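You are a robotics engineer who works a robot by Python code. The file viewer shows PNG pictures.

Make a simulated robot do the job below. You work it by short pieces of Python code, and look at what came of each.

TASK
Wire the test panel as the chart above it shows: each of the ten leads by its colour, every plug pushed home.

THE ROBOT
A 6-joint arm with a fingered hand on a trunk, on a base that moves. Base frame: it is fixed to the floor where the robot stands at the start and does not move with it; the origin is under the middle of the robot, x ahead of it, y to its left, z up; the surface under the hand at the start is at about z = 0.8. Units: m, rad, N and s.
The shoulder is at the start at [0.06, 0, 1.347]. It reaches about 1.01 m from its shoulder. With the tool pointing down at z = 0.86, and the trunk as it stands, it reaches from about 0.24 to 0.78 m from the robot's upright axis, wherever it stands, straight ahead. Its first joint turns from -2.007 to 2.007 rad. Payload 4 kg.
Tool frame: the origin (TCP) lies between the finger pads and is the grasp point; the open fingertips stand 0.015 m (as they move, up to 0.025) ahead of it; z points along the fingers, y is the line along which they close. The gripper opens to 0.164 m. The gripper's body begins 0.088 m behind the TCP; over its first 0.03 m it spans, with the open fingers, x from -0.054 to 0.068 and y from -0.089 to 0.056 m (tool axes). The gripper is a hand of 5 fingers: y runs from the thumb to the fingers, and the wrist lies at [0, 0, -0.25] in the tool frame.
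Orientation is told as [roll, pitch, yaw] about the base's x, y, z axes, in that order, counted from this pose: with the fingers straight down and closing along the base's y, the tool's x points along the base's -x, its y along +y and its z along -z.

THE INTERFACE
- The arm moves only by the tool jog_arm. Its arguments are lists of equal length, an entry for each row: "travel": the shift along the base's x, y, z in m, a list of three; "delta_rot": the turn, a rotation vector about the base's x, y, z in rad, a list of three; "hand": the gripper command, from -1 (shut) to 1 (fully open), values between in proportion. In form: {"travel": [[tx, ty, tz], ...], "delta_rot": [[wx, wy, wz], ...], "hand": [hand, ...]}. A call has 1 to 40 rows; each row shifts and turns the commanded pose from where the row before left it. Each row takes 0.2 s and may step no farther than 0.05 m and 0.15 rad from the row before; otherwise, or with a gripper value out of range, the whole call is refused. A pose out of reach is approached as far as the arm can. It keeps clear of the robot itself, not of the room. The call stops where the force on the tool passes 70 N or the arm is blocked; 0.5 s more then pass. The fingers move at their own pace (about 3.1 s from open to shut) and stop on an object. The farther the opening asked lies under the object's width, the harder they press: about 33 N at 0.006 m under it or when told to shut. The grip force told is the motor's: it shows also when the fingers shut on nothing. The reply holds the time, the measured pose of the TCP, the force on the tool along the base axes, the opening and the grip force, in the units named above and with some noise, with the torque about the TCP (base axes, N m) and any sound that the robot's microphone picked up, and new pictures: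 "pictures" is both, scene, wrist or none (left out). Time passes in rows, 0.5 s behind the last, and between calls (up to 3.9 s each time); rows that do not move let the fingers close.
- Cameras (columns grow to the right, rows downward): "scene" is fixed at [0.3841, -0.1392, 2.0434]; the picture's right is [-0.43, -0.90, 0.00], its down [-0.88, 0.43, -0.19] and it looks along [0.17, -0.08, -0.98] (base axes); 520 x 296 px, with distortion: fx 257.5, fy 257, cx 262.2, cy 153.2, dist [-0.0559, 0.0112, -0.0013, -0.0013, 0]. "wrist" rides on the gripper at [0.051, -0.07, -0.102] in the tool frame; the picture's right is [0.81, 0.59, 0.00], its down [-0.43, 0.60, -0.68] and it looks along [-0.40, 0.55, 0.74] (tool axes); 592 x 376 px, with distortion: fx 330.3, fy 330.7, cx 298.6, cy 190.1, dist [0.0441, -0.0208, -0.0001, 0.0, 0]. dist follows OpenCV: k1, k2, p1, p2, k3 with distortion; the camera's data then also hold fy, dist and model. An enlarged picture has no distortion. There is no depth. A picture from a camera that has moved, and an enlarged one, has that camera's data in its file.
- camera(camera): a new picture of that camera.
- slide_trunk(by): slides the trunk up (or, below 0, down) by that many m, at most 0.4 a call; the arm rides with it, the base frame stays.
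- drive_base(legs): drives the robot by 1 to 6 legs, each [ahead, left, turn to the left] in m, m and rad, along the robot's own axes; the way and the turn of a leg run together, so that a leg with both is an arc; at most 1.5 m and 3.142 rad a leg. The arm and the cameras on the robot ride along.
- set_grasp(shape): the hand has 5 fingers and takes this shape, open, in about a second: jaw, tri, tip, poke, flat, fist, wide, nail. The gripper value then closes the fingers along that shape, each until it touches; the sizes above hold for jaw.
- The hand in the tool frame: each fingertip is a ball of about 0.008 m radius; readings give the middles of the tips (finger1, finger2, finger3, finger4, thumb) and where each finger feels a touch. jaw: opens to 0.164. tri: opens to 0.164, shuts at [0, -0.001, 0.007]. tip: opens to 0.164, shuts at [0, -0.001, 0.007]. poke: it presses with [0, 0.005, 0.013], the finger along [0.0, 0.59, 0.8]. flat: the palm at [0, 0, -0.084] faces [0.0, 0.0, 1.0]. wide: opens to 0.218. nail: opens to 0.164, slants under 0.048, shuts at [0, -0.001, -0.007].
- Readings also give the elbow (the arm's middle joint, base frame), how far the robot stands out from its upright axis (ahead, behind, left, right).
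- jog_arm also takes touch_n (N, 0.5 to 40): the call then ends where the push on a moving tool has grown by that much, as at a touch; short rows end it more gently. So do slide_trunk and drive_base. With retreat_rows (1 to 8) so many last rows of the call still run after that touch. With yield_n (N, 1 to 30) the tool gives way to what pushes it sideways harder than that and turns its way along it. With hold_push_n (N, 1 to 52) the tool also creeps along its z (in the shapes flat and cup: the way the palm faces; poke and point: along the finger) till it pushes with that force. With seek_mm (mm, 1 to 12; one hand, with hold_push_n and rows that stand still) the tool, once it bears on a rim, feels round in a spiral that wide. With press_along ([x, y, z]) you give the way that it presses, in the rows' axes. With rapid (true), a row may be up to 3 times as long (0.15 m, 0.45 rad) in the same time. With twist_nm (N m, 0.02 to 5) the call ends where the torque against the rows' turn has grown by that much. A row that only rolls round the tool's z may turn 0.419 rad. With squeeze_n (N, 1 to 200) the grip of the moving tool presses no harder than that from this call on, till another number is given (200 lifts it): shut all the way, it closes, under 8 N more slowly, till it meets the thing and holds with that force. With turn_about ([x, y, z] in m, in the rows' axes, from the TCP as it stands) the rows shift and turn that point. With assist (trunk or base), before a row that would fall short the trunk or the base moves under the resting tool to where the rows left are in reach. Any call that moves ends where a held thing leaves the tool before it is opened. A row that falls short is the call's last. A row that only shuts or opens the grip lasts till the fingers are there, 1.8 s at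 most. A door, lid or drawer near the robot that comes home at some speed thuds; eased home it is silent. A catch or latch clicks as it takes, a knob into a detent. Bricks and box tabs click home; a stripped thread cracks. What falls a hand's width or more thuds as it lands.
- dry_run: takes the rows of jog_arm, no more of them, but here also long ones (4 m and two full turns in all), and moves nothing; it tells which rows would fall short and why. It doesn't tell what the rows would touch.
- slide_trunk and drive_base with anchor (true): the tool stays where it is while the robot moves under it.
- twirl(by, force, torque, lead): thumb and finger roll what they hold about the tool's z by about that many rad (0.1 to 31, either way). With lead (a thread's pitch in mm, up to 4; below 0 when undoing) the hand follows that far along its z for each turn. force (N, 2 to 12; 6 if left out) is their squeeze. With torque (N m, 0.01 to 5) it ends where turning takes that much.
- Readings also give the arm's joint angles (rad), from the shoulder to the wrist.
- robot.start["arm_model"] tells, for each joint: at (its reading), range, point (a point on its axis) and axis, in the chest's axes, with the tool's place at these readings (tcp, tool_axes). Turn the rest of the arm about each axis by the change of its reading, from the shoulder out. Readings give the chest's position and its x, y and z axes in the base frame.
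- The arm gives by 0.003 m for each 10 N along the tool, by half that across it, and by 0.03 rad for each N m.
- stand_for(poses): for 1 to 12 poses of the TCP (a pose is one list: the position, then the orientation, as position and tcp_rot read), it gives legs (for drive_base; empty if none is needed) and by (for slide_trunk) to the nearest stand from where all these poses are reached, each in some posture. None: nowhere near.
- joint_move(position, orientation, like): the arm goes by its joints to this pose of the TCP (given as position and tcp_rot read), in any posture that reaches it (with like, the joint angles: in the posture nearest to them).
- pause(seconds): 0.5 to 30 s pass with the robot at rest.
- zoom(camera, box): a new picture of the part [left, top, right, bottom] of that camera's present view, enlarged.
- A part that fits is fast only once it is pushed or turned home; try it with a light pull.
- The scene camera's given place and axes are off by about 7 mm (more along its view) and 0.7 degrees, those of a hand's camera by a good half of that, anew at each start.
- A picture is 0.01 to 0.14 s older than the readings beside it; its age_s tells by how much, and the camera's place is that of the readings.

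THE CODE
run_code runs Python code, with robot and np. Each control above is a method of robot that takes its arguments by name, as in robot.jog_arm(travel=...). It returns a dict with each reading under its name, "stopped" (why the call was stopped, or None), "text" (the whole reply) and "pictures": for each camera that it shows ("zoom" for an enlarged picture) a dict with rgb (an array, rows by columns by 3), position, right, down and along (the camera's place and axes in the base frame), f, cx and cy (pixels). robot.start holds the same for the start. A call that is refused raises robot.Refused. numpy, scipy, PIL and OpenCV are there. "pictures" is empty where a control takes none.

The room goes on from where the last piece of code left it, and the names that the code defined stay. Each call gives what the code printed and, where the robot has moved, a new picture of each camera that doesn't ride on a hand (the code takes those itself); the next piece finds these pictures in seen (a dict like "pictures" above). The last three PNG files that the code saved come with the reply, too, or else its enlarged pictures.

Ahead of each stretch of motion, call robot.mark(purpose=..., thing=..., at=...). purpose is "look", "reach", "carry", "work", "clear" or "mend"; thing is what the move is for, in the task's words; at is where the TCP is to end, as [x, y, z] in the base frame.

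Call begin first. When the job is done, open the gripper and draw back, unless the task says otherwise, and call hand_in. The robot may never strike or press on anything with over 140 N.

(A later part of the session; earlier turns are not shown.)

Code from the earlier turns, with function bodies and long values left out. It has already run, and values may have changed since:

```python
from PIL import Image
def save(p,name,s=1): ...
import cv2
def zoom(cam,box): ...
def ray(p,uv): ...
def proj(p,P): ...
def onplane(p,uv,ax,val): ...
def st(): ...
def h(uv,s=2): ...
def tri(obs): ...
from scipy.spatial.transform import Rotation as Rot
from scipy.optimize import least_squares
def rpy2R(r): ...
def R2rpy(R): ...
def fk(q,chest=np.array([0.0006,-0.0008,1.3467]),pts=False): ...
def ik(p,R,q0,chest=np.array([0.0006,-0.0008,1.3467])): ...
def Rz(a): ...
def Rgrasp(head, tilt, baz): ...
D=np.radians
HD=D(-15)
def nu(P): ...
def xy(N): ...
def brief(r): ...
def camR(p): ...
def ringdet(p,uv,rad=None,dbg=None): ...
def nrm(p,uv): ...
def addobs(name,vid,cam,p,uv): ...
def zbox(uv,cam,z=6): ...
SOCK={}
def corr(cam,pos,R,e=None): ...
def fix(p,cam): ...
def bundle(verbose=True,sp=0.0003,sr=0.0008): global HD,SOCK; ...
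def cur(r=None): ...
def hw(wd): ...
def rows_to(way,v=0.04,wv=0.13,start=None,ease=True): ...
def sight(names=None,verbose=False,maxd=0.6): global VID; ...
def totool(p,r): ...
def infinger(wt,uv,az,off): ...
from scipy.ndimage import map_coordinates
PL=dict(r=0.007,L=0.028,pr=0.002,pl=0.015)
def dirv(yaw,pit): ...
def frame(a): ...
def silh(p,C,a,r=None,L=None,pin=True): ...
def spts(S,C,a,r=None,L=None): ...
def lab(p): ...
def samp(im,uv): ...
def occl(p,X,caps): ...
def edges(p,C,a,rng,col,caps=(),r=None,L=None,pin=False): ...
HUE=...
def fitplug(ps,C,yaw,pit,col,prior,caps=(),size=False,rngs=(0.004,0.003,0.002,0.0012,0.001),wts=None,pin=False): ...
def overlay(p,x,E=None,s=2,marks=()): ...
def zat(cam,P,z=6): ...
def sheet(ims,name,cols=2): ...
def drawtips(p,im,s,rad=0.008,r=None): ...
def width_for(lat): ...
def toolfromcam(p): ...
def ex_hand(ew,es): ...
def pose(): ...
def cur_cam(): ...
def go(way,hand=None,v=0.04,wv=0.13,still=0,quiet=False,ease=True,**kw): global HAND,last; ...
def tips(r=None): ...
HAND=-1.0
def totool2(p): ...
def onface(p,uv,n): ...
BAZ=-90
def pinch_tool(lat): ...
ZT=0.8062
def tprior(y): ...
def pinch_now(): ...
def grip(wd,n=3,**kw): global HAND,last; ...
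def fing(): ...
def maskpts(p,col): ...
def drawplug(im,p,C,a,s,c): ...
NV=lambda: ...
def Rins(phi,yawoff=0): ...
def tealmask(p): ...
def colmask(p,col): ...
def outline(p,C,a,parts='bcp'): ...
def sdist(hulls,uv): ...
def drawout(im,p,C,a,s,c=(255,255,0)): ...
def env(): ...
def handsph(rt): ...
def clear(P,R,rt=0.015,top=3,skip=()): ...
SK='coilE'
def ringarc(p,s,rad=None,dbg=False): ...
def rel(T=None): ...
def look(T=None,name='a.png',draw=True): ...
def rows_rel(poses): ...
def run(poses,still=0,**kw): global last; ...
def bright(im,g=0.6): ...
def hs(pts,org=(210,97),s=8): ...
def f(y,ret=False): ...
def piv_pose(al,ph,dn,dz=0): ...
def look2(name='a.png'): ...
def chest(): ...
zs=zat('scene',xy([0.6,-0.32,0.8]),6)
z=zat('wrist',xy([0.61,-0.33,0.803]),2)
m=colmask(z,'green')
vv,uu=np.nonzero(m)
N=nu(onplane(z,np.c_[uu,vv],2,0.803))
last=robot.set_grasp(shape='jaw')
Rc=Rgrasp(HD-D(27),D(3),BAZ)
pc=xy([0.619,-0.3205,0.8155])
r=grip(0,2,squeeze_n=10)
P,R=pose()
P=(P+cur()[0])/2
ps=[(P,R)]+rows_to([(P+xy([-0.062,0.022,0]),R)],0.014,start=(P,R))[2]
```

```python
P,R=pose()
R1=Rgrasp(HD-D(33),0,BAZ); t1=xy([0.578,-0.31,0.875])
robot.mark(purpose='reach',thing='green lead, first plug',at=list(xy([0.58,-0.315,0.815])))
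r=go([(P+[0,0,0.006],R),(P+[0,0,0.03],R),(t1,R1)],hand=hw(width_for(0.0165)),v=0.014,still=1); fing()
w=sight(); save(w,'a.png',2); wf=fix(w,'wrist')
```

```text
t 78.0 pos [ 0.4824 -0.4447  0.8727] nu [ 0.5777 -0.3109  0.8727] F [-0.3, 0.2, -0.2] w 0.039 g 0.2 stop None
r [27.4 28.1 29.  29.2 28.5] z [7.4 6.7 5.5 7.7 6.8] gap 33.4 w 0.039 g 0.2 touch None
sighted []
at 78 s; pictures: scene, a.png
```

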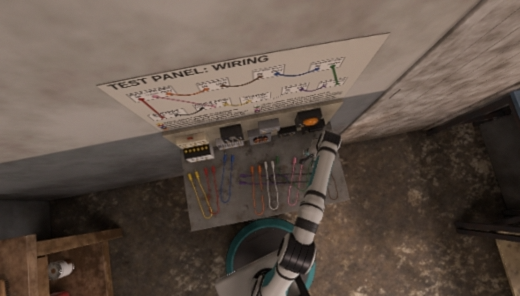

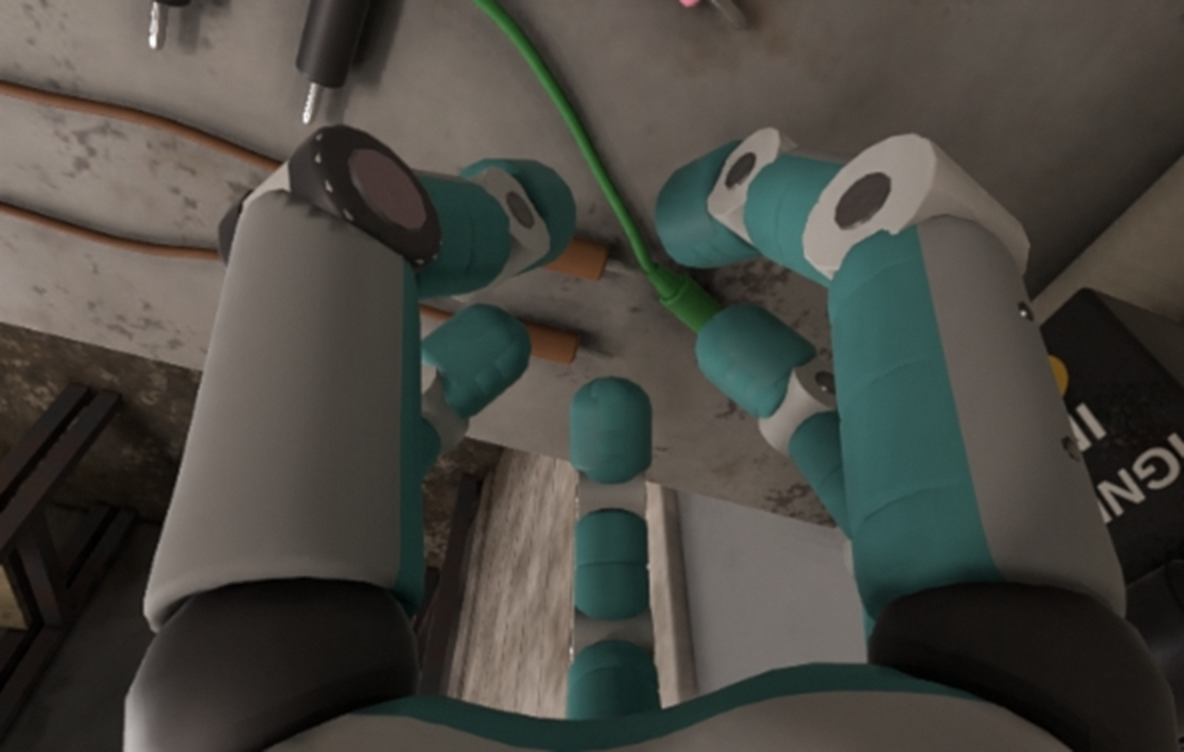

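```python
from scipy.ndimage import binary_dilation, binary_erosion, label as cclabel, binary_fill_holes
def score(p,col):
    L=lab(p)
    if col=='white': return L[...,0]
    if col=='black': return -L[...,0]
    hd=HUE[col]; al=L[...,1:]@hd; pe=np.abs(L[...,1:]@np.array([-hd[1],hd[0]]))
    return (al-0.8*pe)/(L[...,0]+20)*50
def samples(p,C,a,parts='bc',n=160):
    """points on the model's outline with outward normals (px) and part label"""
    Hs=outline(p,C,a,'bcp'); out=[]
    for k,H in zip('bcp',Hs):
        if k not in parts: continue
        V=H.points[H.vertices]; V=np.vstack([V,V[:1]]); s=np.r_[0,np.cumsum(np.linalg.norm(np.diff(V,axis=0),axis=1))]
        t=np.linspace(0,s[-1],{'b':70,'c':36,'p':36}[k],endpoint=False); q=np.c_[np.interp(t,s,V[:,0]),np.interp(t,s,V[:,1])]
        nn=H.equations[(q@H.equations[:,:2].T+H.equations[:,2]).argmax(1),:2]
        sc=p['f']/((C-p['position'])@p['along'])
        others=[h_ for kk,h_ in zip('bcp',Hs) if kk!=k]
        ok=sdist(others,q)>0.0008*sc
        if k=='c':
            e=proj(p,C-a*(PL['L']/2+0.012))[0]; e2=proj(p,C-a*(PL['L']/2+0.020))[0]; d=(e2-e)/np.linalg.norm(e2-e); ok&=nn@d<0.5
        out+=[(k,qq,n_) for qq,n_ in zip(q[ok],nn[ok])]
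    return np.array([o[0] for o in out]),np.array([o[1] for o in out]),np.array([o[2] for o in out]),sc
def edges2(p,C,a,col,rng,parts='bc',caps=()):
    K,q,nn,sc=samples(p,C,a,parts)
    if 'sc'+col not in p: p['sc'+col]=score(p,col).astype(np.float32)
    S=p['sc'+col]; T=tealmask(p).astype(np.float32); Ls=lab(p)
    ts=np.linspace(-1,1,41)*max(rng*sc,2.5); dd=max(0.00035*sc,1.2)
    def sm(im,off):
        uv=q[:,None]+(ts[None,:,None]+off)*nn[:,None]; return map_coordinates(im,[uv[...,1],uv[...,0]],order=1,mode='nearest')
    g=sm(S,-dd)-sm(S,dd)
    gp=np.abs(sm(Ls[...,0],-dd)-sm(Ls[...,0],dd))+np.abs(sm(Ls[...,2],-dd)-sm(Ls[...,2],dd)); g=np.where((K=='p')[:,None],gp,g)
    g=cv2.GaussianBlur(g.astype(np.float32),(5,1),1.0)*(1-0.35*np.linspace(-1,1,41)**2)
    k=g.argmax(1); i=np.arange(len(k)); gm=g[i,k]; kk=np.clip(k,1,39)
    den=g[i,kk-1]-2*g[i,kk]+g[i,kk+1]; sub=np.clip(0.5*(g[i,kk-1]-g[i,kk+1])/np.where(np.abs(den)>1e-9,den,-1),-1,1)
    e=q+(ts[kk]+sub*(ts[1]-ts[0]))[:,None]*nn
    tl=np.maximum.reduce([sm(T,o*dd)[i,kk] for o in(-2,0,1.5,3)])
    H,W_=S.shape; ok=(k>0)&(k<40)&(gm>np.where(K=='p',2.5,3.0))&(tl<0.3)&(e[:,0]>3)&(e[:,0]<W_-4)&(e[:,1]>3)&(e[:,1]<H-4)
    if len(caps):
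        dep=(C-p['position'])@p['along']; ok&=occl(p,p['position']+ray(p,e)*dep,caps)
    return K[ok],e[ok],sc
def fit2(ps,x0,col,prior,rngs=(0.003,0.002,0.0012,0.0008),parts=None,sig=None,caps=None,shift=None):
    x=np.array(x0[:5],float); parts=parts or ['bc']*len(ps); sig=sig or [0.0003]*len(ps); caps=caps or [()]*len(ps); shift=shift or [0]*len(ps)
    sh=np.zeros(3*len(ps)); ssig=np.repeat([max(s,1e-6) for s in shift],3)
    for rng in rngs:
        E=[edges2(p,x[:3]+sh[3*i:3*i+3],dirv(*x[3:5]),col,rng,pt,cp) for i,(p,pt,cp) in enumerate(zip(ps,parts,caps))]; xp=x.copy()
        def f(y):
            out=[]
            for i,(p,(K,e,sc),sg) in enumerate(zip(ps,E,sig)):
                if not len(K): continue
                Hs=dict(zip('bcp',outline(p,y[:3]+y[5+3*i:8+3*i],dirv(*y[3:5]),'bcp')))
                for k in 'bcp':
                    if (K==k).any(): out.append(sdist([Hs[k]],e[K==k])/sc/max(sg,rng/4))
            return np.concatenate(out+[prior(y),y[5:]/ssig,(y[:5]-xp)/[0.01,0.01,0.01,0.5,0.5]])
        rr=least_squares(f,np.r_[x,sh],loss='cauchy',f_scale=1.5,x_scale=np.r_[[1e-3]*3,[0.05]*2,ssig],diff_step=None,max_nfev=25); x=rr.x[:5]; sh=rr.x[5:]
    n=sum(len(e[0]) for e in E); sd=np.sqrt(np.diag(np.linalg.pinv(rr.jac.T@rr.jac)))[:5]
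    return x,E,dict(n=[len(e[0]) for e in E],med=round(float(np.median(np.abs(rr.fun[:n]))),2) if n else None,sd=np.round(np.r_[sd[:3]*1000,np.degrees(sd[3:])],1),sh=sh)
def show(p,x,E=None,s=1,g=0.85,marks=(),sh=0):
    im=bright(overlay(p,None,None,s,marks=marks),g) if g else overlay(p,None,None,s,marks=marks)
    drawout(im,p,x[:3]+sh,dirv(*x[3:5]),s,(0,255,255))
    if E is not None:
        for q in E[1]: cv2.circle(im,tuple(np.round(((q+0.5)*s-0.5)*16).astype(int).tolist()),20,(255,255,0),-1,cv2.LINE_AA,4)
    return im
def tprior(y): return np.array([(y[2]-ZT+0.0125*y[4])/0.0002,(y[4]+0.02)/0.03])
C0=onplane(wf,h((698,311)),2,ZT)[0]; z=zat('wrist',C0,4)
xg,E,q=fit2([z],np.r_[C0,HD-D(35),0],'green',tprior); print(nu(xg[:3]),np.degrees(xg[3]-HD),np.degrees(xg[4]),q)
Image.fromarray(show(z,xg,E[0],2)).save('a.png')
```

```text
[ 0.6194 -0.3393  0.8067] -24.053227987221877 -2.0014764480631113 {'n': [51], 'med': 0.19, 'sd': array([0.3, 0.4, 0.4, 0.8, 1.9]), 'sh': array([-0.,  0.,  0.])}
at 78 s; pictures: a.png
```

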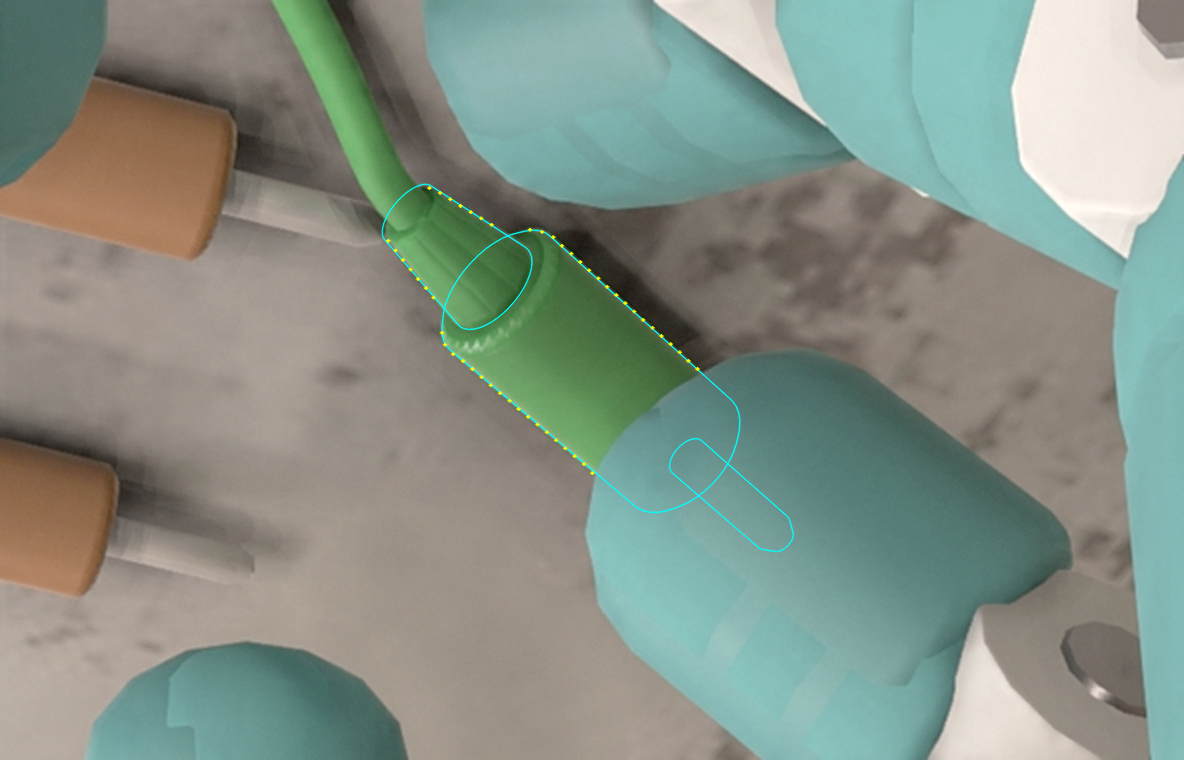

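```python
ag=dirv(xg[3],0); lft=frame(ag)[0]
def loc(X): return np.round(np.array([(X-xg[:3])@ag,(X-xg[:3])@lft])*1000,1)
for nm,uv in (('brown pin tip',(388,232)),('brown front',(225,188)),('b2 tip',(252,568))): print(nm,loc(onplane(z,h(uv),2,0.8055)[0]))
for uv in ((370,170),(330,80),(295,5)): print('cord',loc(onplane(z,h(uv),2,0.805)[0]))
for uv in ((600,170),(560,100),(520,40)): print('cord',loc(onplane(wf,h(uv),2,0.803)[0]))
```

```text
brown pin tip [-21.2  -3.1]
brown front [-33.1  -9.3]
b2 tip [ -3.7 -34.9]
cord [-26.1  -0.4]
cord [-34.1   2.7]
cord [-40.5   5.2]
cord [-55.1   9.9]
cord [-76.1  16. ]
cord [-92.8  19.5]
at 78 s; pictures: none, as the robot has not moved
```

```python
def Pest():
    P,R=pose(); P2,R2=cur(); return (P+P2)/2, Rot.from_matrix([R,R2]).mean().as_matrix()
CMD=None
def mv(way,hand=None,v=0.04,wv=0.13,still=0,ease=True,quiet=False,**kw):
    """move from the tracked commanded pose"""
    global CMD,HAND,last
    if CMD is None: CMD=Pest()
    tr,dr,ps=rows_to(way,v,wv,start=CMD,ease=ease); tr+=[[0,0,0]]*still; dr+=[[0,0,0]]*still
    if hand is not None: HAND=hand
    last=robot.jog_arm(travel=tr,delta_rot=dr,hand=[HAND]*len(tr),**kw)
    E=Pest()
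    if last['stopped'] or 'hold_push_n' in kw or 'yield_n' in kw: CMD=E
    else: CMD=(0.7*ps[-1][0]+0.3*E[0], Rot.from_matrix([ps[-1][1],E[1]]).mean([0.7,0.3]).as_matrix()) if np.linalg.norm(last['contact_force'])<2.0 else ps[-1]
    if not quiet: print('t',last['time_s'],'nu',nu(E[0]),'err',np.round(nu(E[0]-ps[-1][0])*1000,1),'F',np.round(nu(last.get('mean force',last['contact_force'])),1),'stop',last['stopped'])
    return last
Rv=Rgrasp(xg[3],0,BAZ); tcp=xg[:3]-ag*0.002-Rv@pinch_tool(0.0155); tcp[2]=0.815
robot.mark(purpose='mend',thing='green lead, first plug: shift it clear of the brown plug',at=list(tcp))
mv([(tcp+[0,0,0.025],Rv),(tcp+[0,0,0.007],Rv)],hand=hw(width_for(0.0152)),v=0.02); fing()
mv([(tcp-[0,0,0.002],Rv)],v=0.003,ease=False,touch_n=3); fing()
z=zat('wrist',xg[:3],3); x1,E,q=fit2([z],xg,'green',tprior); P,R=pose(); print('in tool',R.T@(x1[:3]-P),R.T@dirv(*x1[3:5]),q)
i1=show(z,x1,E[0])
r=grip(0.022,2,squeeze_n=3); brief(r); fing()
z=zat('wrist',xg[:3],3); x1,E,q=fit2([z],x1,'green',tprior); P,R=pose(); print('in tool',R.T@(x1[:3]-P),R.T@dirv(*x1[3:5]),q)
sheet([i1,show(z,x1,E[0])],'a.png')
```

```text
t 79.4 nu [ 0.5972 -0.3288  0.8223] err [-0.9  1.   0.3] F [ 0.2  0.1 -0.5] stop None
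r [27.  25.8 25.9 25.2 26.1] z [6.3 6.7 7.4 6.9 6.7] gap 30.5 w 0.0343 g 0.1 touch None
t 80.8 nu [ 0.5971 -0.3297  0.8157] err [-1.   0.1  2.7] F [-0.9  0.4  0.1] stop stopped in row 4: the force on the tool changed by as much as was asked; the commanded pose now lies on the row's line, as far along as the tool got
r [27.  25.8 25.9 25.2 26.1] z [6.3 6.7 7.4 6.9 6.7] gap 30.5 w 0.0352 g 0.2 touch [None, [0.0124, 0.0217, 0.0158], None, None, None]
in tool [0.0011 0.0232 0.0068] [-0.0086  0.999   0.0453] {'n': [44], 'med': 0.16, 'sd': array([0.2, 0.3, 0.4, 0.7, 1.5]), 'sh': array([-0.,  0., -0.])}
t 82.1 pos [ 0.497  -0.4676  0.8176] nu [ 0.5976 -0.3295  0.8176] F [-0.6, -0.7, -0.1] w 0.0256 g 3.3 stop None
r [16.4 18.3 18.2 17.5 20.5] z [5.  5.9 4.7 4.5 6.9] gap 23.6 w 0.0256 g 3.3 touch [None, [0.0064, 0.0136, 0.0061], [-0.0062, 0.0131, 0.0055], [-0.0119, -0.0091, 0.007], [-0.0048, -0.016, 0.0082]]
in tool [0.0007 0.0193 0.0058] [-0.0596  0.9908  0.1208] {'n': [28], 'med': 0.15, 'sd': array([0.2, 0.3, 0.4, 0.7, 1.6]), 'sh': array([ 0., -0., -0.])}
at 82 s; pictures: scene, a.png
```

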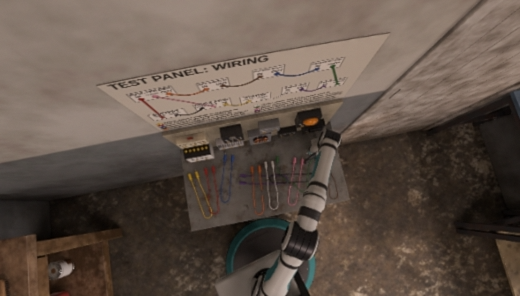

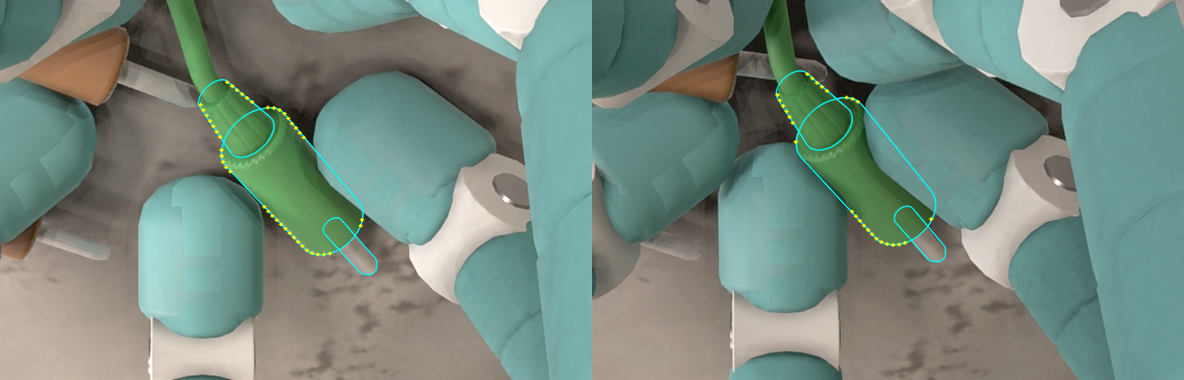

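```python
CMD=Pest(); P,R=CMD
mv([(P+[0,0,0.014],R)],v=0.008); fing()
def inhand(x0,col,pr=None,zoomf=3,extra=None):
    """fit the held plug in the tool frame from the wrist picture alone"""
    P,R=pose(); raw=robot.camera(camera='wrist')['pictures']['wrist']; uv=proj(totool2(raw),x0[:3])[0]
    z=totool2(zoom('wrist',zbox(uv,'wrist',zoomf)))
    t=last.get('touch'); tt=np.array(last['fingertips']); yp=(tt[1,1]+tt[2,1])/2
    zt=np.mean([t[1][2],t[2][2]]) if t and t[1] is not None and t[2] is not None else 0.009
    def prior(y):
        a=dirv(*y[3:5]); X=y[:3]+a*(yp-y[1])/a[1]
        return np.array([X[0]/0.0005,(X[2]-zt)/0.002,(y[3]-np.pi/2)/0.08])
    x,E,q=fit2([z],x0,col,pr or prior,parts=['bcp']); a=dirv(*x[3:5])
    print('plug C',np.round(x[:3]*1000,1),'yaw',round(np.degrees(x[3]),1),'pitch',round(np.degrees(x[4]),1),'at pinch',np.round((x[:3]+a*(yp-x[1])/a[1])*1000,1),'tip',np.round((x[:3]+a*0.0263)*1000,1),q['n'],q['sd'])
    return x,z,E[0]
xt,z,E=inhand(np.array([0.0,0.019,0.007,D(92),D(6)]),'green')
w=robot.camera(camera='wrist')['pictures']['wrist']
sheet([show(z,xt,E),w['rgb']],'a.png')
```

```text
t 83.6 nu [ 0.5977 -0.3297  0.8293] err [ 0.8  0.2 -0.3] F [-0.5  0.3  0.3] stop None
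r [15.6 18.  17.2 15.9 19.6] z [4.5 6.1 5.7 5.  6.3] gap 23.8 w 0.0239 g 3.1 touch [None, [0.0048, 0.0126, 0.0058], [-0.0064, 0.013, 0.0062], [-0.0112, -0.0083, 0.0083], [-0.0049, -0.0148, 0.0091]]
plug C [-0.6 19.6  7.3] yaw 95.3 pitch 4.7 at pinch [-0.  13.   6.7] tip [-3.  45.7  9.4] [45] [0.4 0.7 0.9 0.3 0.8]
at 84 s; pictures: scene, a.png
```

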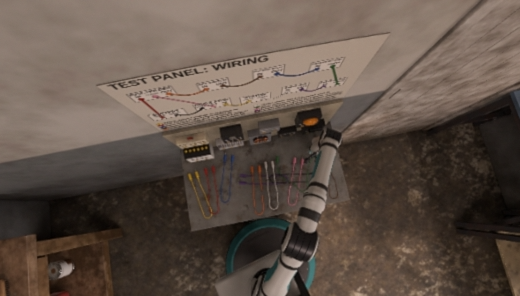

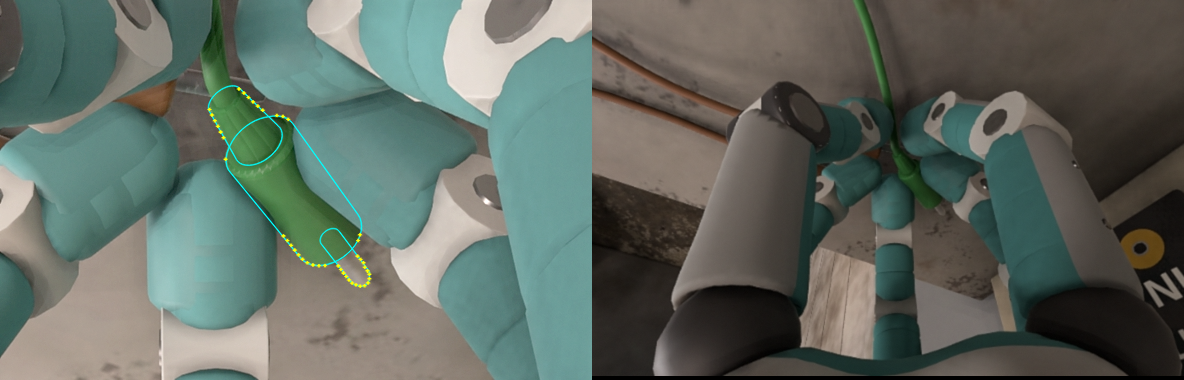

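```python
P,R=CMD
mv([(P+[0,0,-0.005],R)],v=0.005,still=8); fing()
xt,z,E=inhand(xt,'green')
w=robot.camera(camera='wrist')['pictures']['wrist']
sheet([show(z,xt,E),w['rgb']],'a.png')
```

```text
t 90.1 nu [ 0.5984 -0.3296  0.8233] err [ 1.2  0.2 -1.2] F [-0.3 -0.1 -0.3] stop None
r [15.6 18.  18.  16.9 19.6] z [4.5 6.1 6.1 6.1 6.3] gap 24.6 w 0.0208 g 0.8 touch [None, [0.0061, 0.0129, 0.0074], [-0.0061, 0.0132, 0.0071], [-0.0112, -0.0074, 0.0093], [-0.0052, -0.0149, 0.0092]]
plug C [-0.5 20.4  8.7] yaw 95.7 pitch 3.7 at pinch [ 0.2 13.1  8.2] tip [-3.1 46.6 10.3] [47] [0.4 0.7 0.9 0.3 0.8]
at 90 s; pictures: scene, a.png
```

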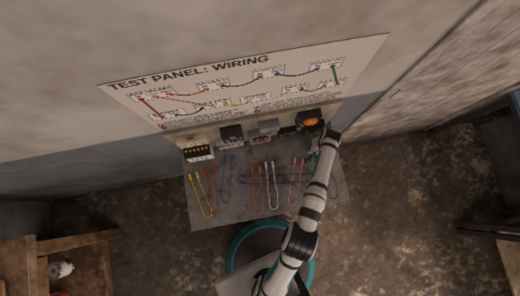

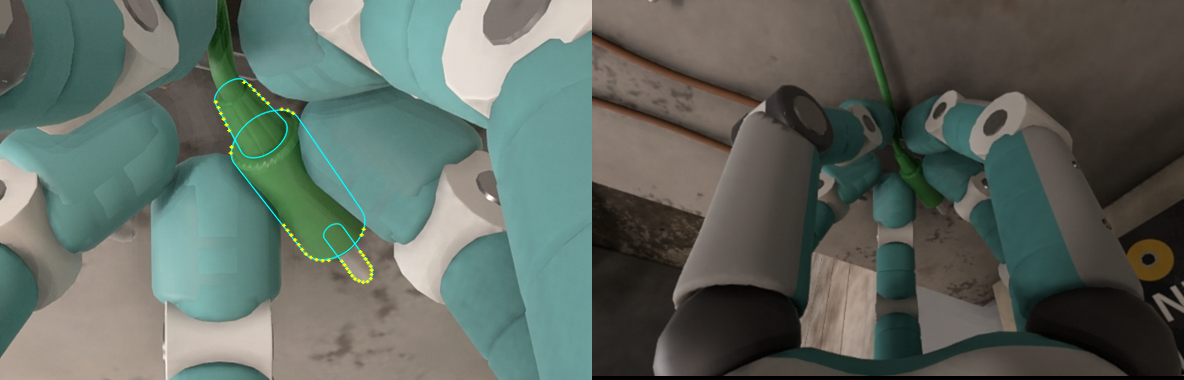

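```python
def plugT(xt):
    a=dirv(*xt[3:5]); return a, xt[:3]+a*(0.0263-0.0019)
def Rfor(xt,phi,roll=0):
    """hand orientation with the plug in the vertical plane of the socket, hand tilted phi"""
    Rr=Rot.from_rotvec(NV()*roll).as_matrix()
    return Rr@Rgrasp(HD,phi,BAZ)@Rz(np.pi/2-xt[3])
def aim(xt,col,name='a.png'):
    P,R=pose(); xt,z,E=inhand(xt,col,zoomf=2.8); aT,ballT=plugT(xt)
    zw=dict(z); zw['position']=P+R@z['position']
    for k in('right','down','along'): zw[k]=R@z[k]
    o=ringarc(zw,SK); S=o[0] if o and o[1]>=12 else SOCK[SK]
    rl=nu(P+R@ballT)-nu(S); aw=nu(R@aT)
    print('ring',o and np.round((nu(o[0])-nu(SOCK[SK]))*1000,1),o and o[1],'ball rel',np.round(rl*1000,1),'plug yaw/pitch',np.round(np.degrees([np.arctan2(aw[1],aw[0]),np.arcsin(aw[2])]),1))
    zs=zat('scene',SOCK[SK]-NV()*0.012,6); Cw=S+xy(rl)-R@aT*0.0244
    i1=bright(overlay(zs,None,None,5,marks=[SOCK[SK]]),0.85); drawout(i1,zs,Cw-S+SOCK[SK],R@aT,5,(0,255,255))
    Image.fromarray(np.hstack([show(z,xt,E,1.5,marks=[R.T@(S-P)]),i1[452:1022,1080:1520]])).save(name)
    return xt,rl
SK='coilE'; aT,ballT=plugT(xt); Ri=Rfor(xt,D(26)); tg=SOCK[SK]-NV()*0.006-Ri@ballT
print(clear(SOCK[SK]+NV()*0.002-Ri@ballT,Ri,0.018))
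robot.mark(purpose='carry',thing='green lead, first plug, to ignition coil EARTH',at=list(tg))
P,R=CMD
mv([(P+[0,0,0.015],R),(tg-NV()*0.012,Ri),(tg,Ri)],v=0.016,wv=0.11); fing()
xt,rl=aim(xt,'green')
```

```text
[(6.9, 'cyl', 'f2.2'), (9.4, 'coil', 'f3.1'), (22.7, 'table', 'f5.0')]
t 91.2 nu [ 0.5984 -0.3301  0.823 ] err [-39.7  15.4 -22.9] F [-0.1 -0.5 -1. ] stop stopped in row 1: the held thing left the tool; the commanded pose is now the measured one
r [19.4 20.3 20.1 18.7 19.6] z [5.8 8.2 7.2 6.6 6.3] gap 25.3 w 0.0224 g 0.1 touch [None, [0.0055, 0.0164, 0.0077], [-0.0068, 0.0166, 0.0077], None, None]
plug C [-0.3 22.7  8.5] yaw 92.6 pitch 3.4 at pinch [ 0.1 15.8  8.1] tip [-1.4 48.9 10. ] [45] [0.3 0.6 0.8 0.4 0.8]
ring None None ball rel [-48.6  -6.8 -42.9] plug yaw/pitch [-26.5  -3.5]
at 92 s; pictures: scene, a.png
```

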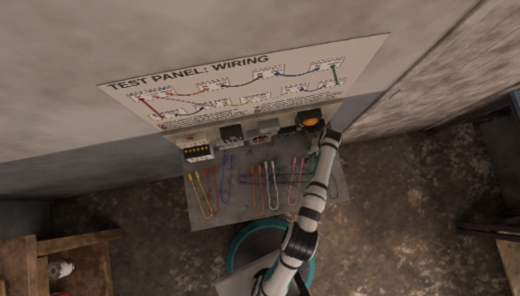

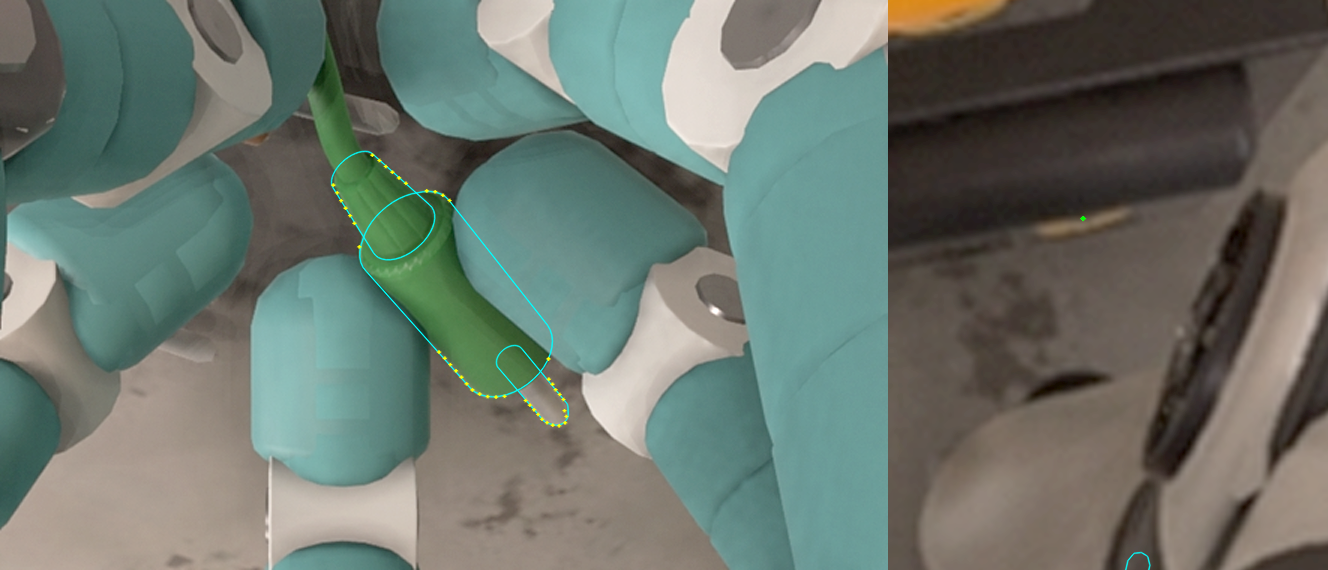

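```python
aT,ballT=plugT(xt); Ri=Rfor(xt,D(24)); tg=SOCK[SK]-NV()*0.006-Ri@ballT
print(clear(SOCK[SK]+NV()*0.002-Ri@ballT,Ri,0.020))
P,R=CMD
mv([(P+[0,0,0.015],R),(tg-NV()*0.012,Ri),(tg,Ri)],v=0.016,wv=0.11); fing()
xt,rl=aim(xt,'green')
```

```text
[(4.8, 'cyl', 'f2.2'), (10.4, 'coil', 'f3.1'), (22.7, 'table', 'f5.0')]
t 94.0 nu [ 0.6355 -0.3445  0.8465] err [-0.2  0.2  0.2] F [-0.3  0.1  0.5] stop None
r [19.4 19.1 19.3 18.7 19.6] z [5.8 7.4 5.6 6.6 6.3] gap 22.4 w 0.023 g 0.0 touch [None, [0.0058, 0.0153, 0.0073], [-0.0053, 0.015, 0.0071], None, None]
plug C [-3.1 27.5 15.6] yaw 87.0 pitch -11.1 at pinch [-3.7 15.6 18. ] tip [-1.7 53.3 10.6] [55] [0.5 1.  1.2 0.7 1.6]
ring [ 0.  -0.3 -0.6] 38 ball rel [-2.   0.4  0.9] plug yaw/pitch [ 6.6 35.2]
at 95 s; pictures: scene, a.png
```

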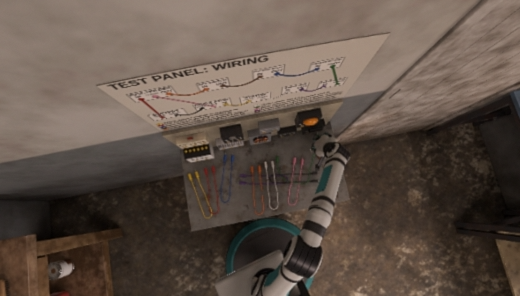

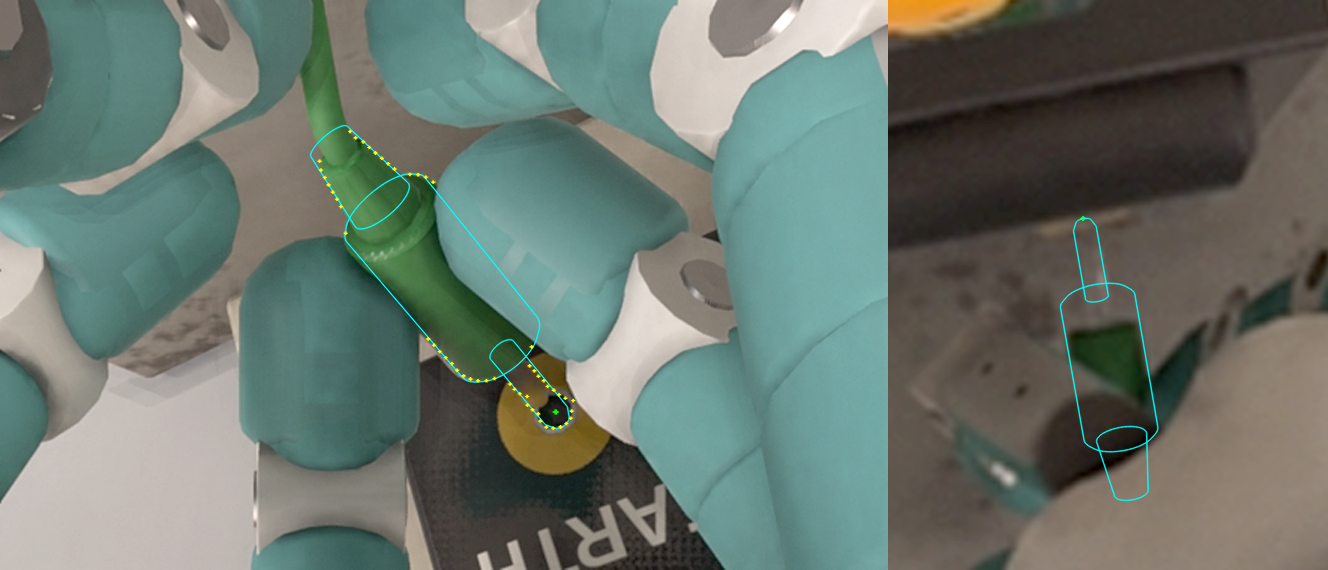

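```python
def rob(r,c=1.5): return np.sign(r)*c*np.sqrt(np.log1p((r/c)**2))
def fit2(ps,x0,col,prior,rngs=(0.003,0.002,0.0012,0.0008,0.0006),parts=None,sig=None,caps=None,shift=None):
    x=np.array(x0[:5],float); parts=parts or ['bc']*len(ps); sig=sig or [0.0002]*len(ps); caps=caps or [()]*len(ps); shift=shift or [0]*len(ps)
    sh=np.zeros(3*len(ps)); ssig=np.repeat([max(s,1e-6) for s in shift],3); scl=np.r_[[1e-3]*3,[0.05]*2,ssig]
    for rng in rngs:
        E=[edges2(p,x[:3]+sh[3*i:3*i+3],dirv(*x[3:5]),col,rng,pt if rng<0.001 else pt.replace('p',''),cp) for i,(p,pt,cp) in enumerate(zip(ps,parts,caps))]; xp=x.copy(); y0=np.r_[x,sh]
        def f(d):
            y=y0+d*scl; out=[]
            for i,(p,(K,e,sc),sg) in enumerate(zip(ps,E,sig)):
                if not len(K): continue
                Hs=dict(zip('bcp',outline(p,y[:3]+y[5+3*i:8+3*i],dirv(*y[3:5]),'bcp')))
                for k in 'bcp':
                    if (K==k).any(): out.append(rob(sdist([Hs[k]],e[K==k])/sc/max(sg,rng/4))*(0.7 if k!='b' else 1))
            return np.concatenate(out+[prior(y),y[5:]/ssig,(y[:5]-xp)/[0.005,0.005,0.005,0.3,0.3]])
        def jac(d):
            f0=f(d); return np.stack([(f(d+0.02*e)-f0)/0.02 for e in np.eye(len(d))],1)
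        rr=least_squares(f,np.zeros(len(y0)),jac=jac,max_nfev=12); y=y0+rr.x*scl; x=y[:5]; sh=y[5:]
    n=sum(len(e[0]) for e in E); sd=np.sqrt(np.diag(np.linalg.pinv(rr.jac.T@rr.jac)))[:5]*scl[:5]
    return x,E,dict(n=[len(e[0]) for e in E],med=round(float(np.median(np.abs(rr.fun[:n]))),2) if n else None,sd=np.round(np.r_[sd[:3]*1000,np.degrees(sd[3:])],1),sh=sh)
def inhand(x0,col,pr=None,zoomf=3,parts='bcp'):
    P,R=pose(); raw=robot.camera(camera='wrist')['pictures']['wrist']; uv=proj(totool2(raw),x0[:3]+[0,0.004,0])[0]
    z=totool2(zoom('wrist',zbox(uv,'wrist',zoomf)))
    t=last.get('touch'); tt=np.array(last['fingertips']); yp=(tt[1,1]+tt[2,1])/2
    zt=np.mean([t[1][2],t[2][2]])+0.0007 if t and t[1] is not None and t[2] is not None else 0.009
    def prior(y):
        a=dirv(*y[3:5]); X=y[:3]+a*(yp-y[1])/a[1]
        return np.array([X[0]/0.0004,(X[2]-zt)/0.001,(y[3]-np.pi/2)/0.06])
    x,E,q=fit2([z],x0,col,pr or prior,parts=[parts]); a=dirv(*x[3:5])
    print('plug C',np.round(x[:3]*1000,1),'yaw',round(np.degrees(x[3]),1),'pitch',round(np.degrees(x[4]),1),'at pinch',np.round((x[:3]+a*(yp-x[1])/a[1])*1000,1),'tip',np.round((x[:3]+a*0.0263)*1000,1),q['n'],q['med'],q['sd'])
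    return x,z,E[0]
xt,rl=aim(np.array([0,0.022,0.008,D(92),D(3)]),'green')
```

```text
plug C [ 0.2 22.2  9.2] yaw 91.2 pitch 4.8 at pinch [ 0.3 15.6  8.7] tip [-0.4 48.4 11.4] [40] 0.37 [0.3 0.5 0.6 0.4 0.7]
ring [ 0.  -0.3 -0.7] 39 ball rel [-6.5  1.5 -1.3] plug yaw/pitch [ 1.3 19.4]
at 96 s; pictures: a.png
```

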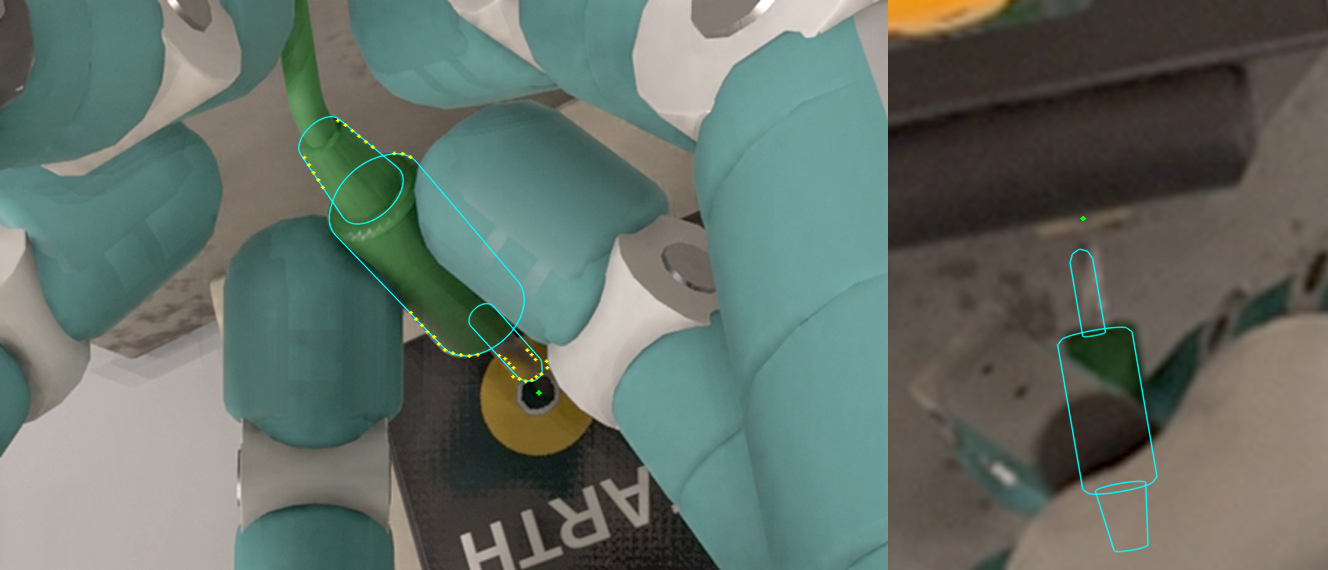

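```python
def xform(p,P,R,inv=False):
    q={k:v for k,v in p.items()}
    if inv: R,P=R.T,-R.T@P
    q['position']=P+R@np.array(p['position'])
    for k in('right','down','along'): q[k]=R@np.array(p[k])
    return q
def aim(xt,col,name='a.png',parts='bc'):
    P,R=pose(); xt,z,E=inhand(xt,col,zoomf=2.8,parts=parts)
    o=ringarc(xform(z,P,R),SK); good=bool(o and o[1]>=12); S=o[0] if good else SOCK[SK]
    Pc=P-(S-SOCK[SK]) if good else Pest()[0]
    zs=xform(zat('scene',SOCK[SK]-NV()*0.012,6),Pc,R,inv=True)
    t=last.get('touch'); tt=np.array(last['fingertips']); yp=(tt[1,1]+tt[2,1])/2
    zt=np.mean([t[1][2],t[2][2]])+0.0007 if t and t[1] is not None and t[2] is not None else 0.009
    def prior(y):
        a=dirv(*y[3:5]); X=y[:3]+a*(yp-y[1])/a[1]
        return np.array([X[0]/0.0005,(X[2]-zt)/0.0015,(y[3]-np.pi/2)/0.06])
    caps=[(c,r_+0.001) for c,r_ in zip(*handsph(np.hypot(*tt[1,:2]))[:2])]
    xt,E,q=fit2([z,zs],xt,col,prior,rngs=(0.0015,0.001,0.0008),parts=[parts,'b'],sig=[0.0002,0.0005],shift=[0,0.0005],caps=[(),caps])
    aT,ballT=plugT(xt); rl=nu(Pc+R@ballT)-nu(SOCK[SK]); aw=nu(R@aT)
    print('joint',np.round(xt[:3]*1000,1),np.round(np.degrees(xt[3:]),1),q['n'],np.round(q['sh'][3:]*1000,1),'| ring',o and np.round((nu(o[0])-nu(SOCK[SK]))*1000,1),o and o[1],'ball rel',np.round(rl*1000,1),'plug yaw/pitch',np.round(np.degrees([np.arctan2(aw[1],aw[0]),np.arcsin(aw[2])]),1))
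    St=R.T@(SOCK[SK]-Pc)
    Image.fromarray(np.hstack([show(z,xt,E[0],1.5,marks=[St]),show(zs,xt,E[1],5,marks=[St],sh=q['sh'][3:])[452:1022,1080:1520]])).save(name)
    global CMD; CMD=(Pc,CMD[1])
    return xt,rl
xt,rl=aim(xt,'green')
```

```text
plug C [ 0.2 22.4  9.3] yaw 90.7 pitch 4.1 at pinch [ 0.3 15.6  8.8] tip [-0.1 48.6 11.2] [27] 0.22 [0.3 0.5 0.6 0.6 1.2]
joint [ 0.1 22.5  9.5] [90.7  4. ] [27, 15] [-0.4 -0.  -0.1] | ring [ 0.  -0.3 -0.7] 38 ball rel [-6.3  1.8 -1.1] plug yaw/pitch [ 1.9 20.2]
at 96 s; pictures: a.png
```

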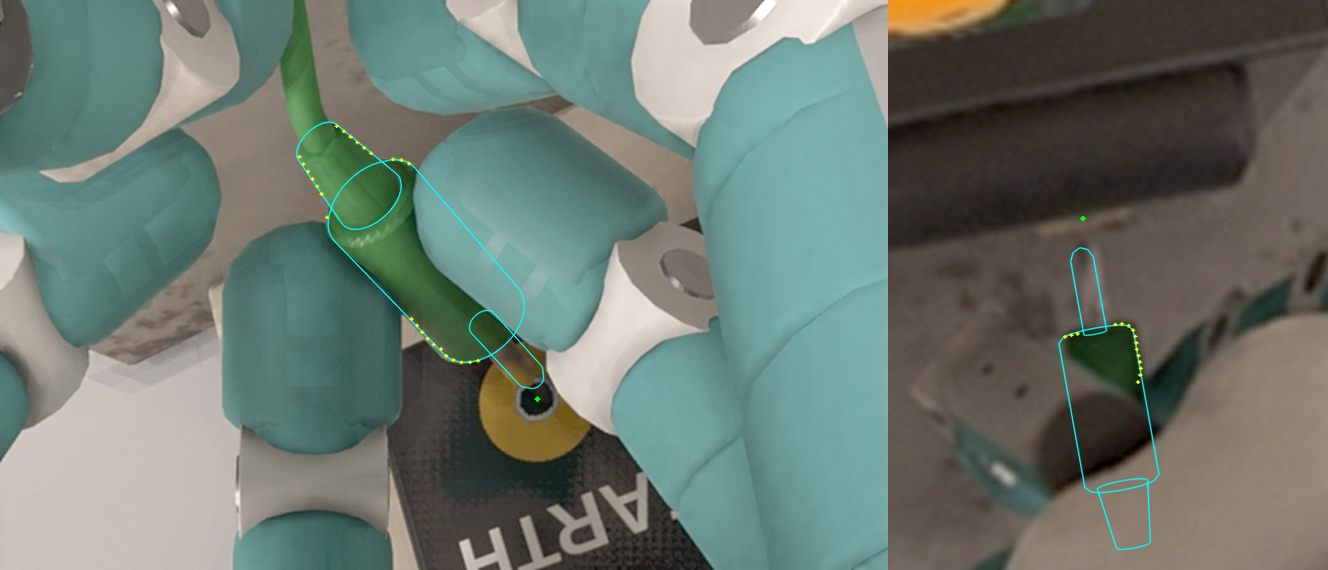

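```python
def pinview(xt,name='a.png'):
    P,R=pose(); Pc=CMD[0]; aT,ballT=plugT(xt); raw=robot.camera(camera='wrist')['pictures']['wrist']
    z=totool2(zoom('wrist',zbox(proj(totool2(raw),ballT)[0],'wrist',8))); St=R.T@(SOCK[SK]-Pc)
    zs=xform(zat('scene',SOCK[SK]-NV()*0.010,6),Pc,R,inv=True)
    a0=bright(overlay(z,None,None,1),0.7); a1=show(z,xt,None,1,0.7,marks=[St])
    b0=bright(overlay(zs,None,None,8),0.7)[990:1370,1900:2260]; b1=show(zs,xt,None,8,0.7,marks=[St])[990:1370,1900:2260]
    Image.fromarray(np.vstack([np.hstack([a0,b0]),np.hstack([a1,b1])])).save(name); return z,zs
z,zs=pinview(xt)
```

```text
at 96 s; pictures: a.png
```

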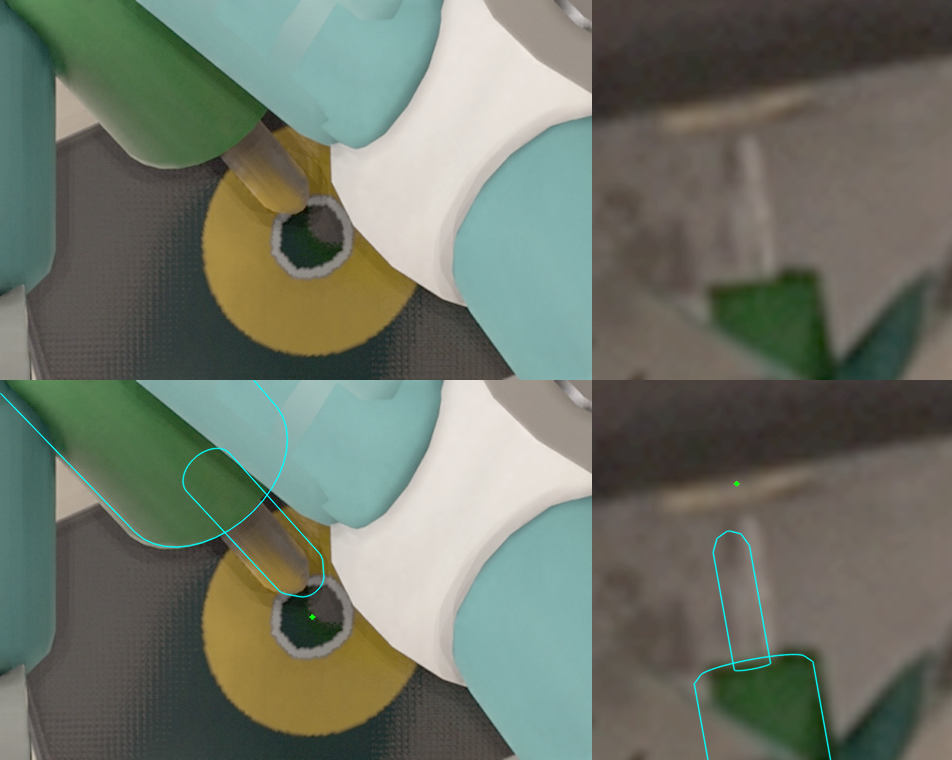

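```python
def balltri(z,zs,uvw,uvs):
    """uvs in sheet coordinates of pinview's top row"""
    us=h((uvs[0]-592+1900,uvs[1]+990),8)
    X,e=tri([(z,uvw),(z,uvw),(z,uvw),(zs,us)]); R=pose()[1]
    rl=nu(CMD[0]+R@X)-nu(SOCK[SK]); print('ball tool',np.round(X*1000,1),'miss',np.round(np.array(e)[[0,3]]*1000,2),'rel',np.round(rl*1000,1)); return X,rl
X,rl=balltri(z,zs,(284,187),(742,153))
tt=np.array(last['fingertips']); pv_=np.array([0,(tt[1,1]+tt[2,1])/2,0.0085]); d=X-pv_; print('len',np.linalg.norm(d),'yaw',np.degrees(np.arctan2(d[1],d[0])),'pitch',np.degrees(np.arcsin(d[2]/np.linalg.norm(d))))
```

```text
ball tool [-1.6 47.9 13. ] miss [0.12 0.35] rel [-4.5  0.4 -2.3]
len 0.03268113183628212 yaw 92.80395867432445 pitch 7.912103322690087
at 96 s; pictures: none, as the robot has not moved
```

```python
ballT=X.copy(); pivT=pv_.copy(); LP=np.linalg.norm(ballT-pivT)
def steps(trs,drs=None,**kw):
    global last,CMD
    drs=drs or [[0,0,0]]*len(trs)
    last=robot.jog_arm(travel=[list(t) for t in trs],delta_rot=[list(d) for d in drs],hand=[HAND]*len(trs),**kw); CMD=Pest()
    print('t',last['time_s'],'nu',nu(CMD[0]),'F',np.round(nu(last.get('mean force',last['contact_force'])),1),'stop',last['stopped']); return last
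robot.mark(purpose='work',thing='green lead, first plug, into ignition coil EARTH',at=list(SOCK[SK]-NV()*0.03))
steps([xy([0.001,-rl[1],-rl[2]])]+[NV()*0.001]*7,touch_n=2.0); fing()
print('ball by pose',(nu(CMD[0]+CMD[1]@ballT)-nu(SOCK[SK]))*1000)
xt=np.r_[pivT+(ballT-pivT)/LP*(LP-0.0244),np.arctan2(d[1],d[0]),np.arcsin(d[2]/LP)]
z,zs=pinview(xt)
```

```text
t 98.5 nu [ 0.6424 -0.3458  0.8478] F [-0.5 -0.4  0. ] stop stopped in row 8: the force on the tool changed by as much as was asked; the commanded pose now lies on the row's line, as far along as the tool got
r [19.4 18.6 17.4 18.7 19.6] z [5.8 7.2 6.7 6.6 6.3] gap 22.4 w 0.0223 g 0.1 touch [None, [0.0059, 0.0138, 0.0069], [-0.0045, 0.0148, 0.007], None, None]
ball by pose [ 2.6983 -1.3566 -0.7433]
at 99 s; pictures: scene, a.png
```

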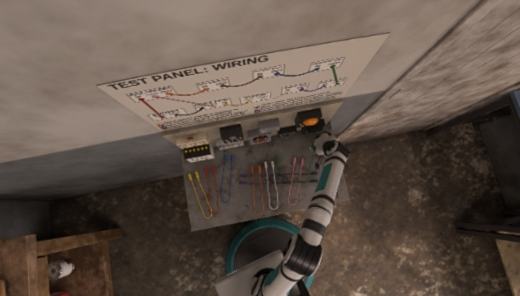

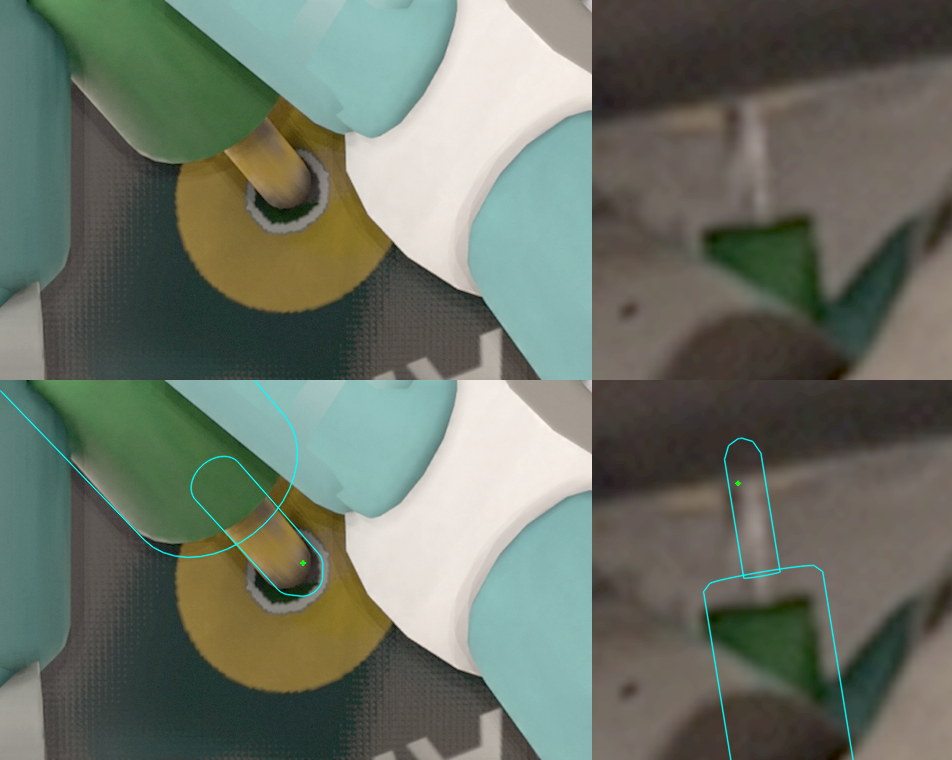

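```python
R0_=CMD[1]; uax=xy([0,1,0])
def piv(al,dph,dn=0):
    R=Rot.from_rotvec(-uax*D(dph)).as_matrix()@R0_
    return SOCK[SK]+NV()*dn-LP*dirv(HD,D(al))-R@pivT,R
ps=[piv(*s) for s in [(16,0),(13,1),(9,2),(5,3.5),(2,5),(0,7)]]
tr,dr=rows_rel(ps); steps(tr,dr,hold_push_n=2.5,press_along=list(NV())); fing()
print('pinch n,u,z',(nu(CMD[0]+CMD[1]@pivT)-nu(SOCK[SK]))*1000)
z,zs=look2()
```

```text
t 101.4 nu [ 0.6416 -0.3451  0.8537] F [-3.3  1.  -2.1] stop None
r [19.4 17.6 20.7 18.7 19.2] z [5.8 7.2 7.7 6.6 6.2] gap 22.0 w 0.0205 g 0.1 touch [None, [0.0041, 0.0153, 0.0117], [-0.0062, 0.0178, 0.0128], None, None]
pinch n,u,z [-29.4285  -0.4973  -1.8774]
at 101 s; pictures: scene, a.png
```

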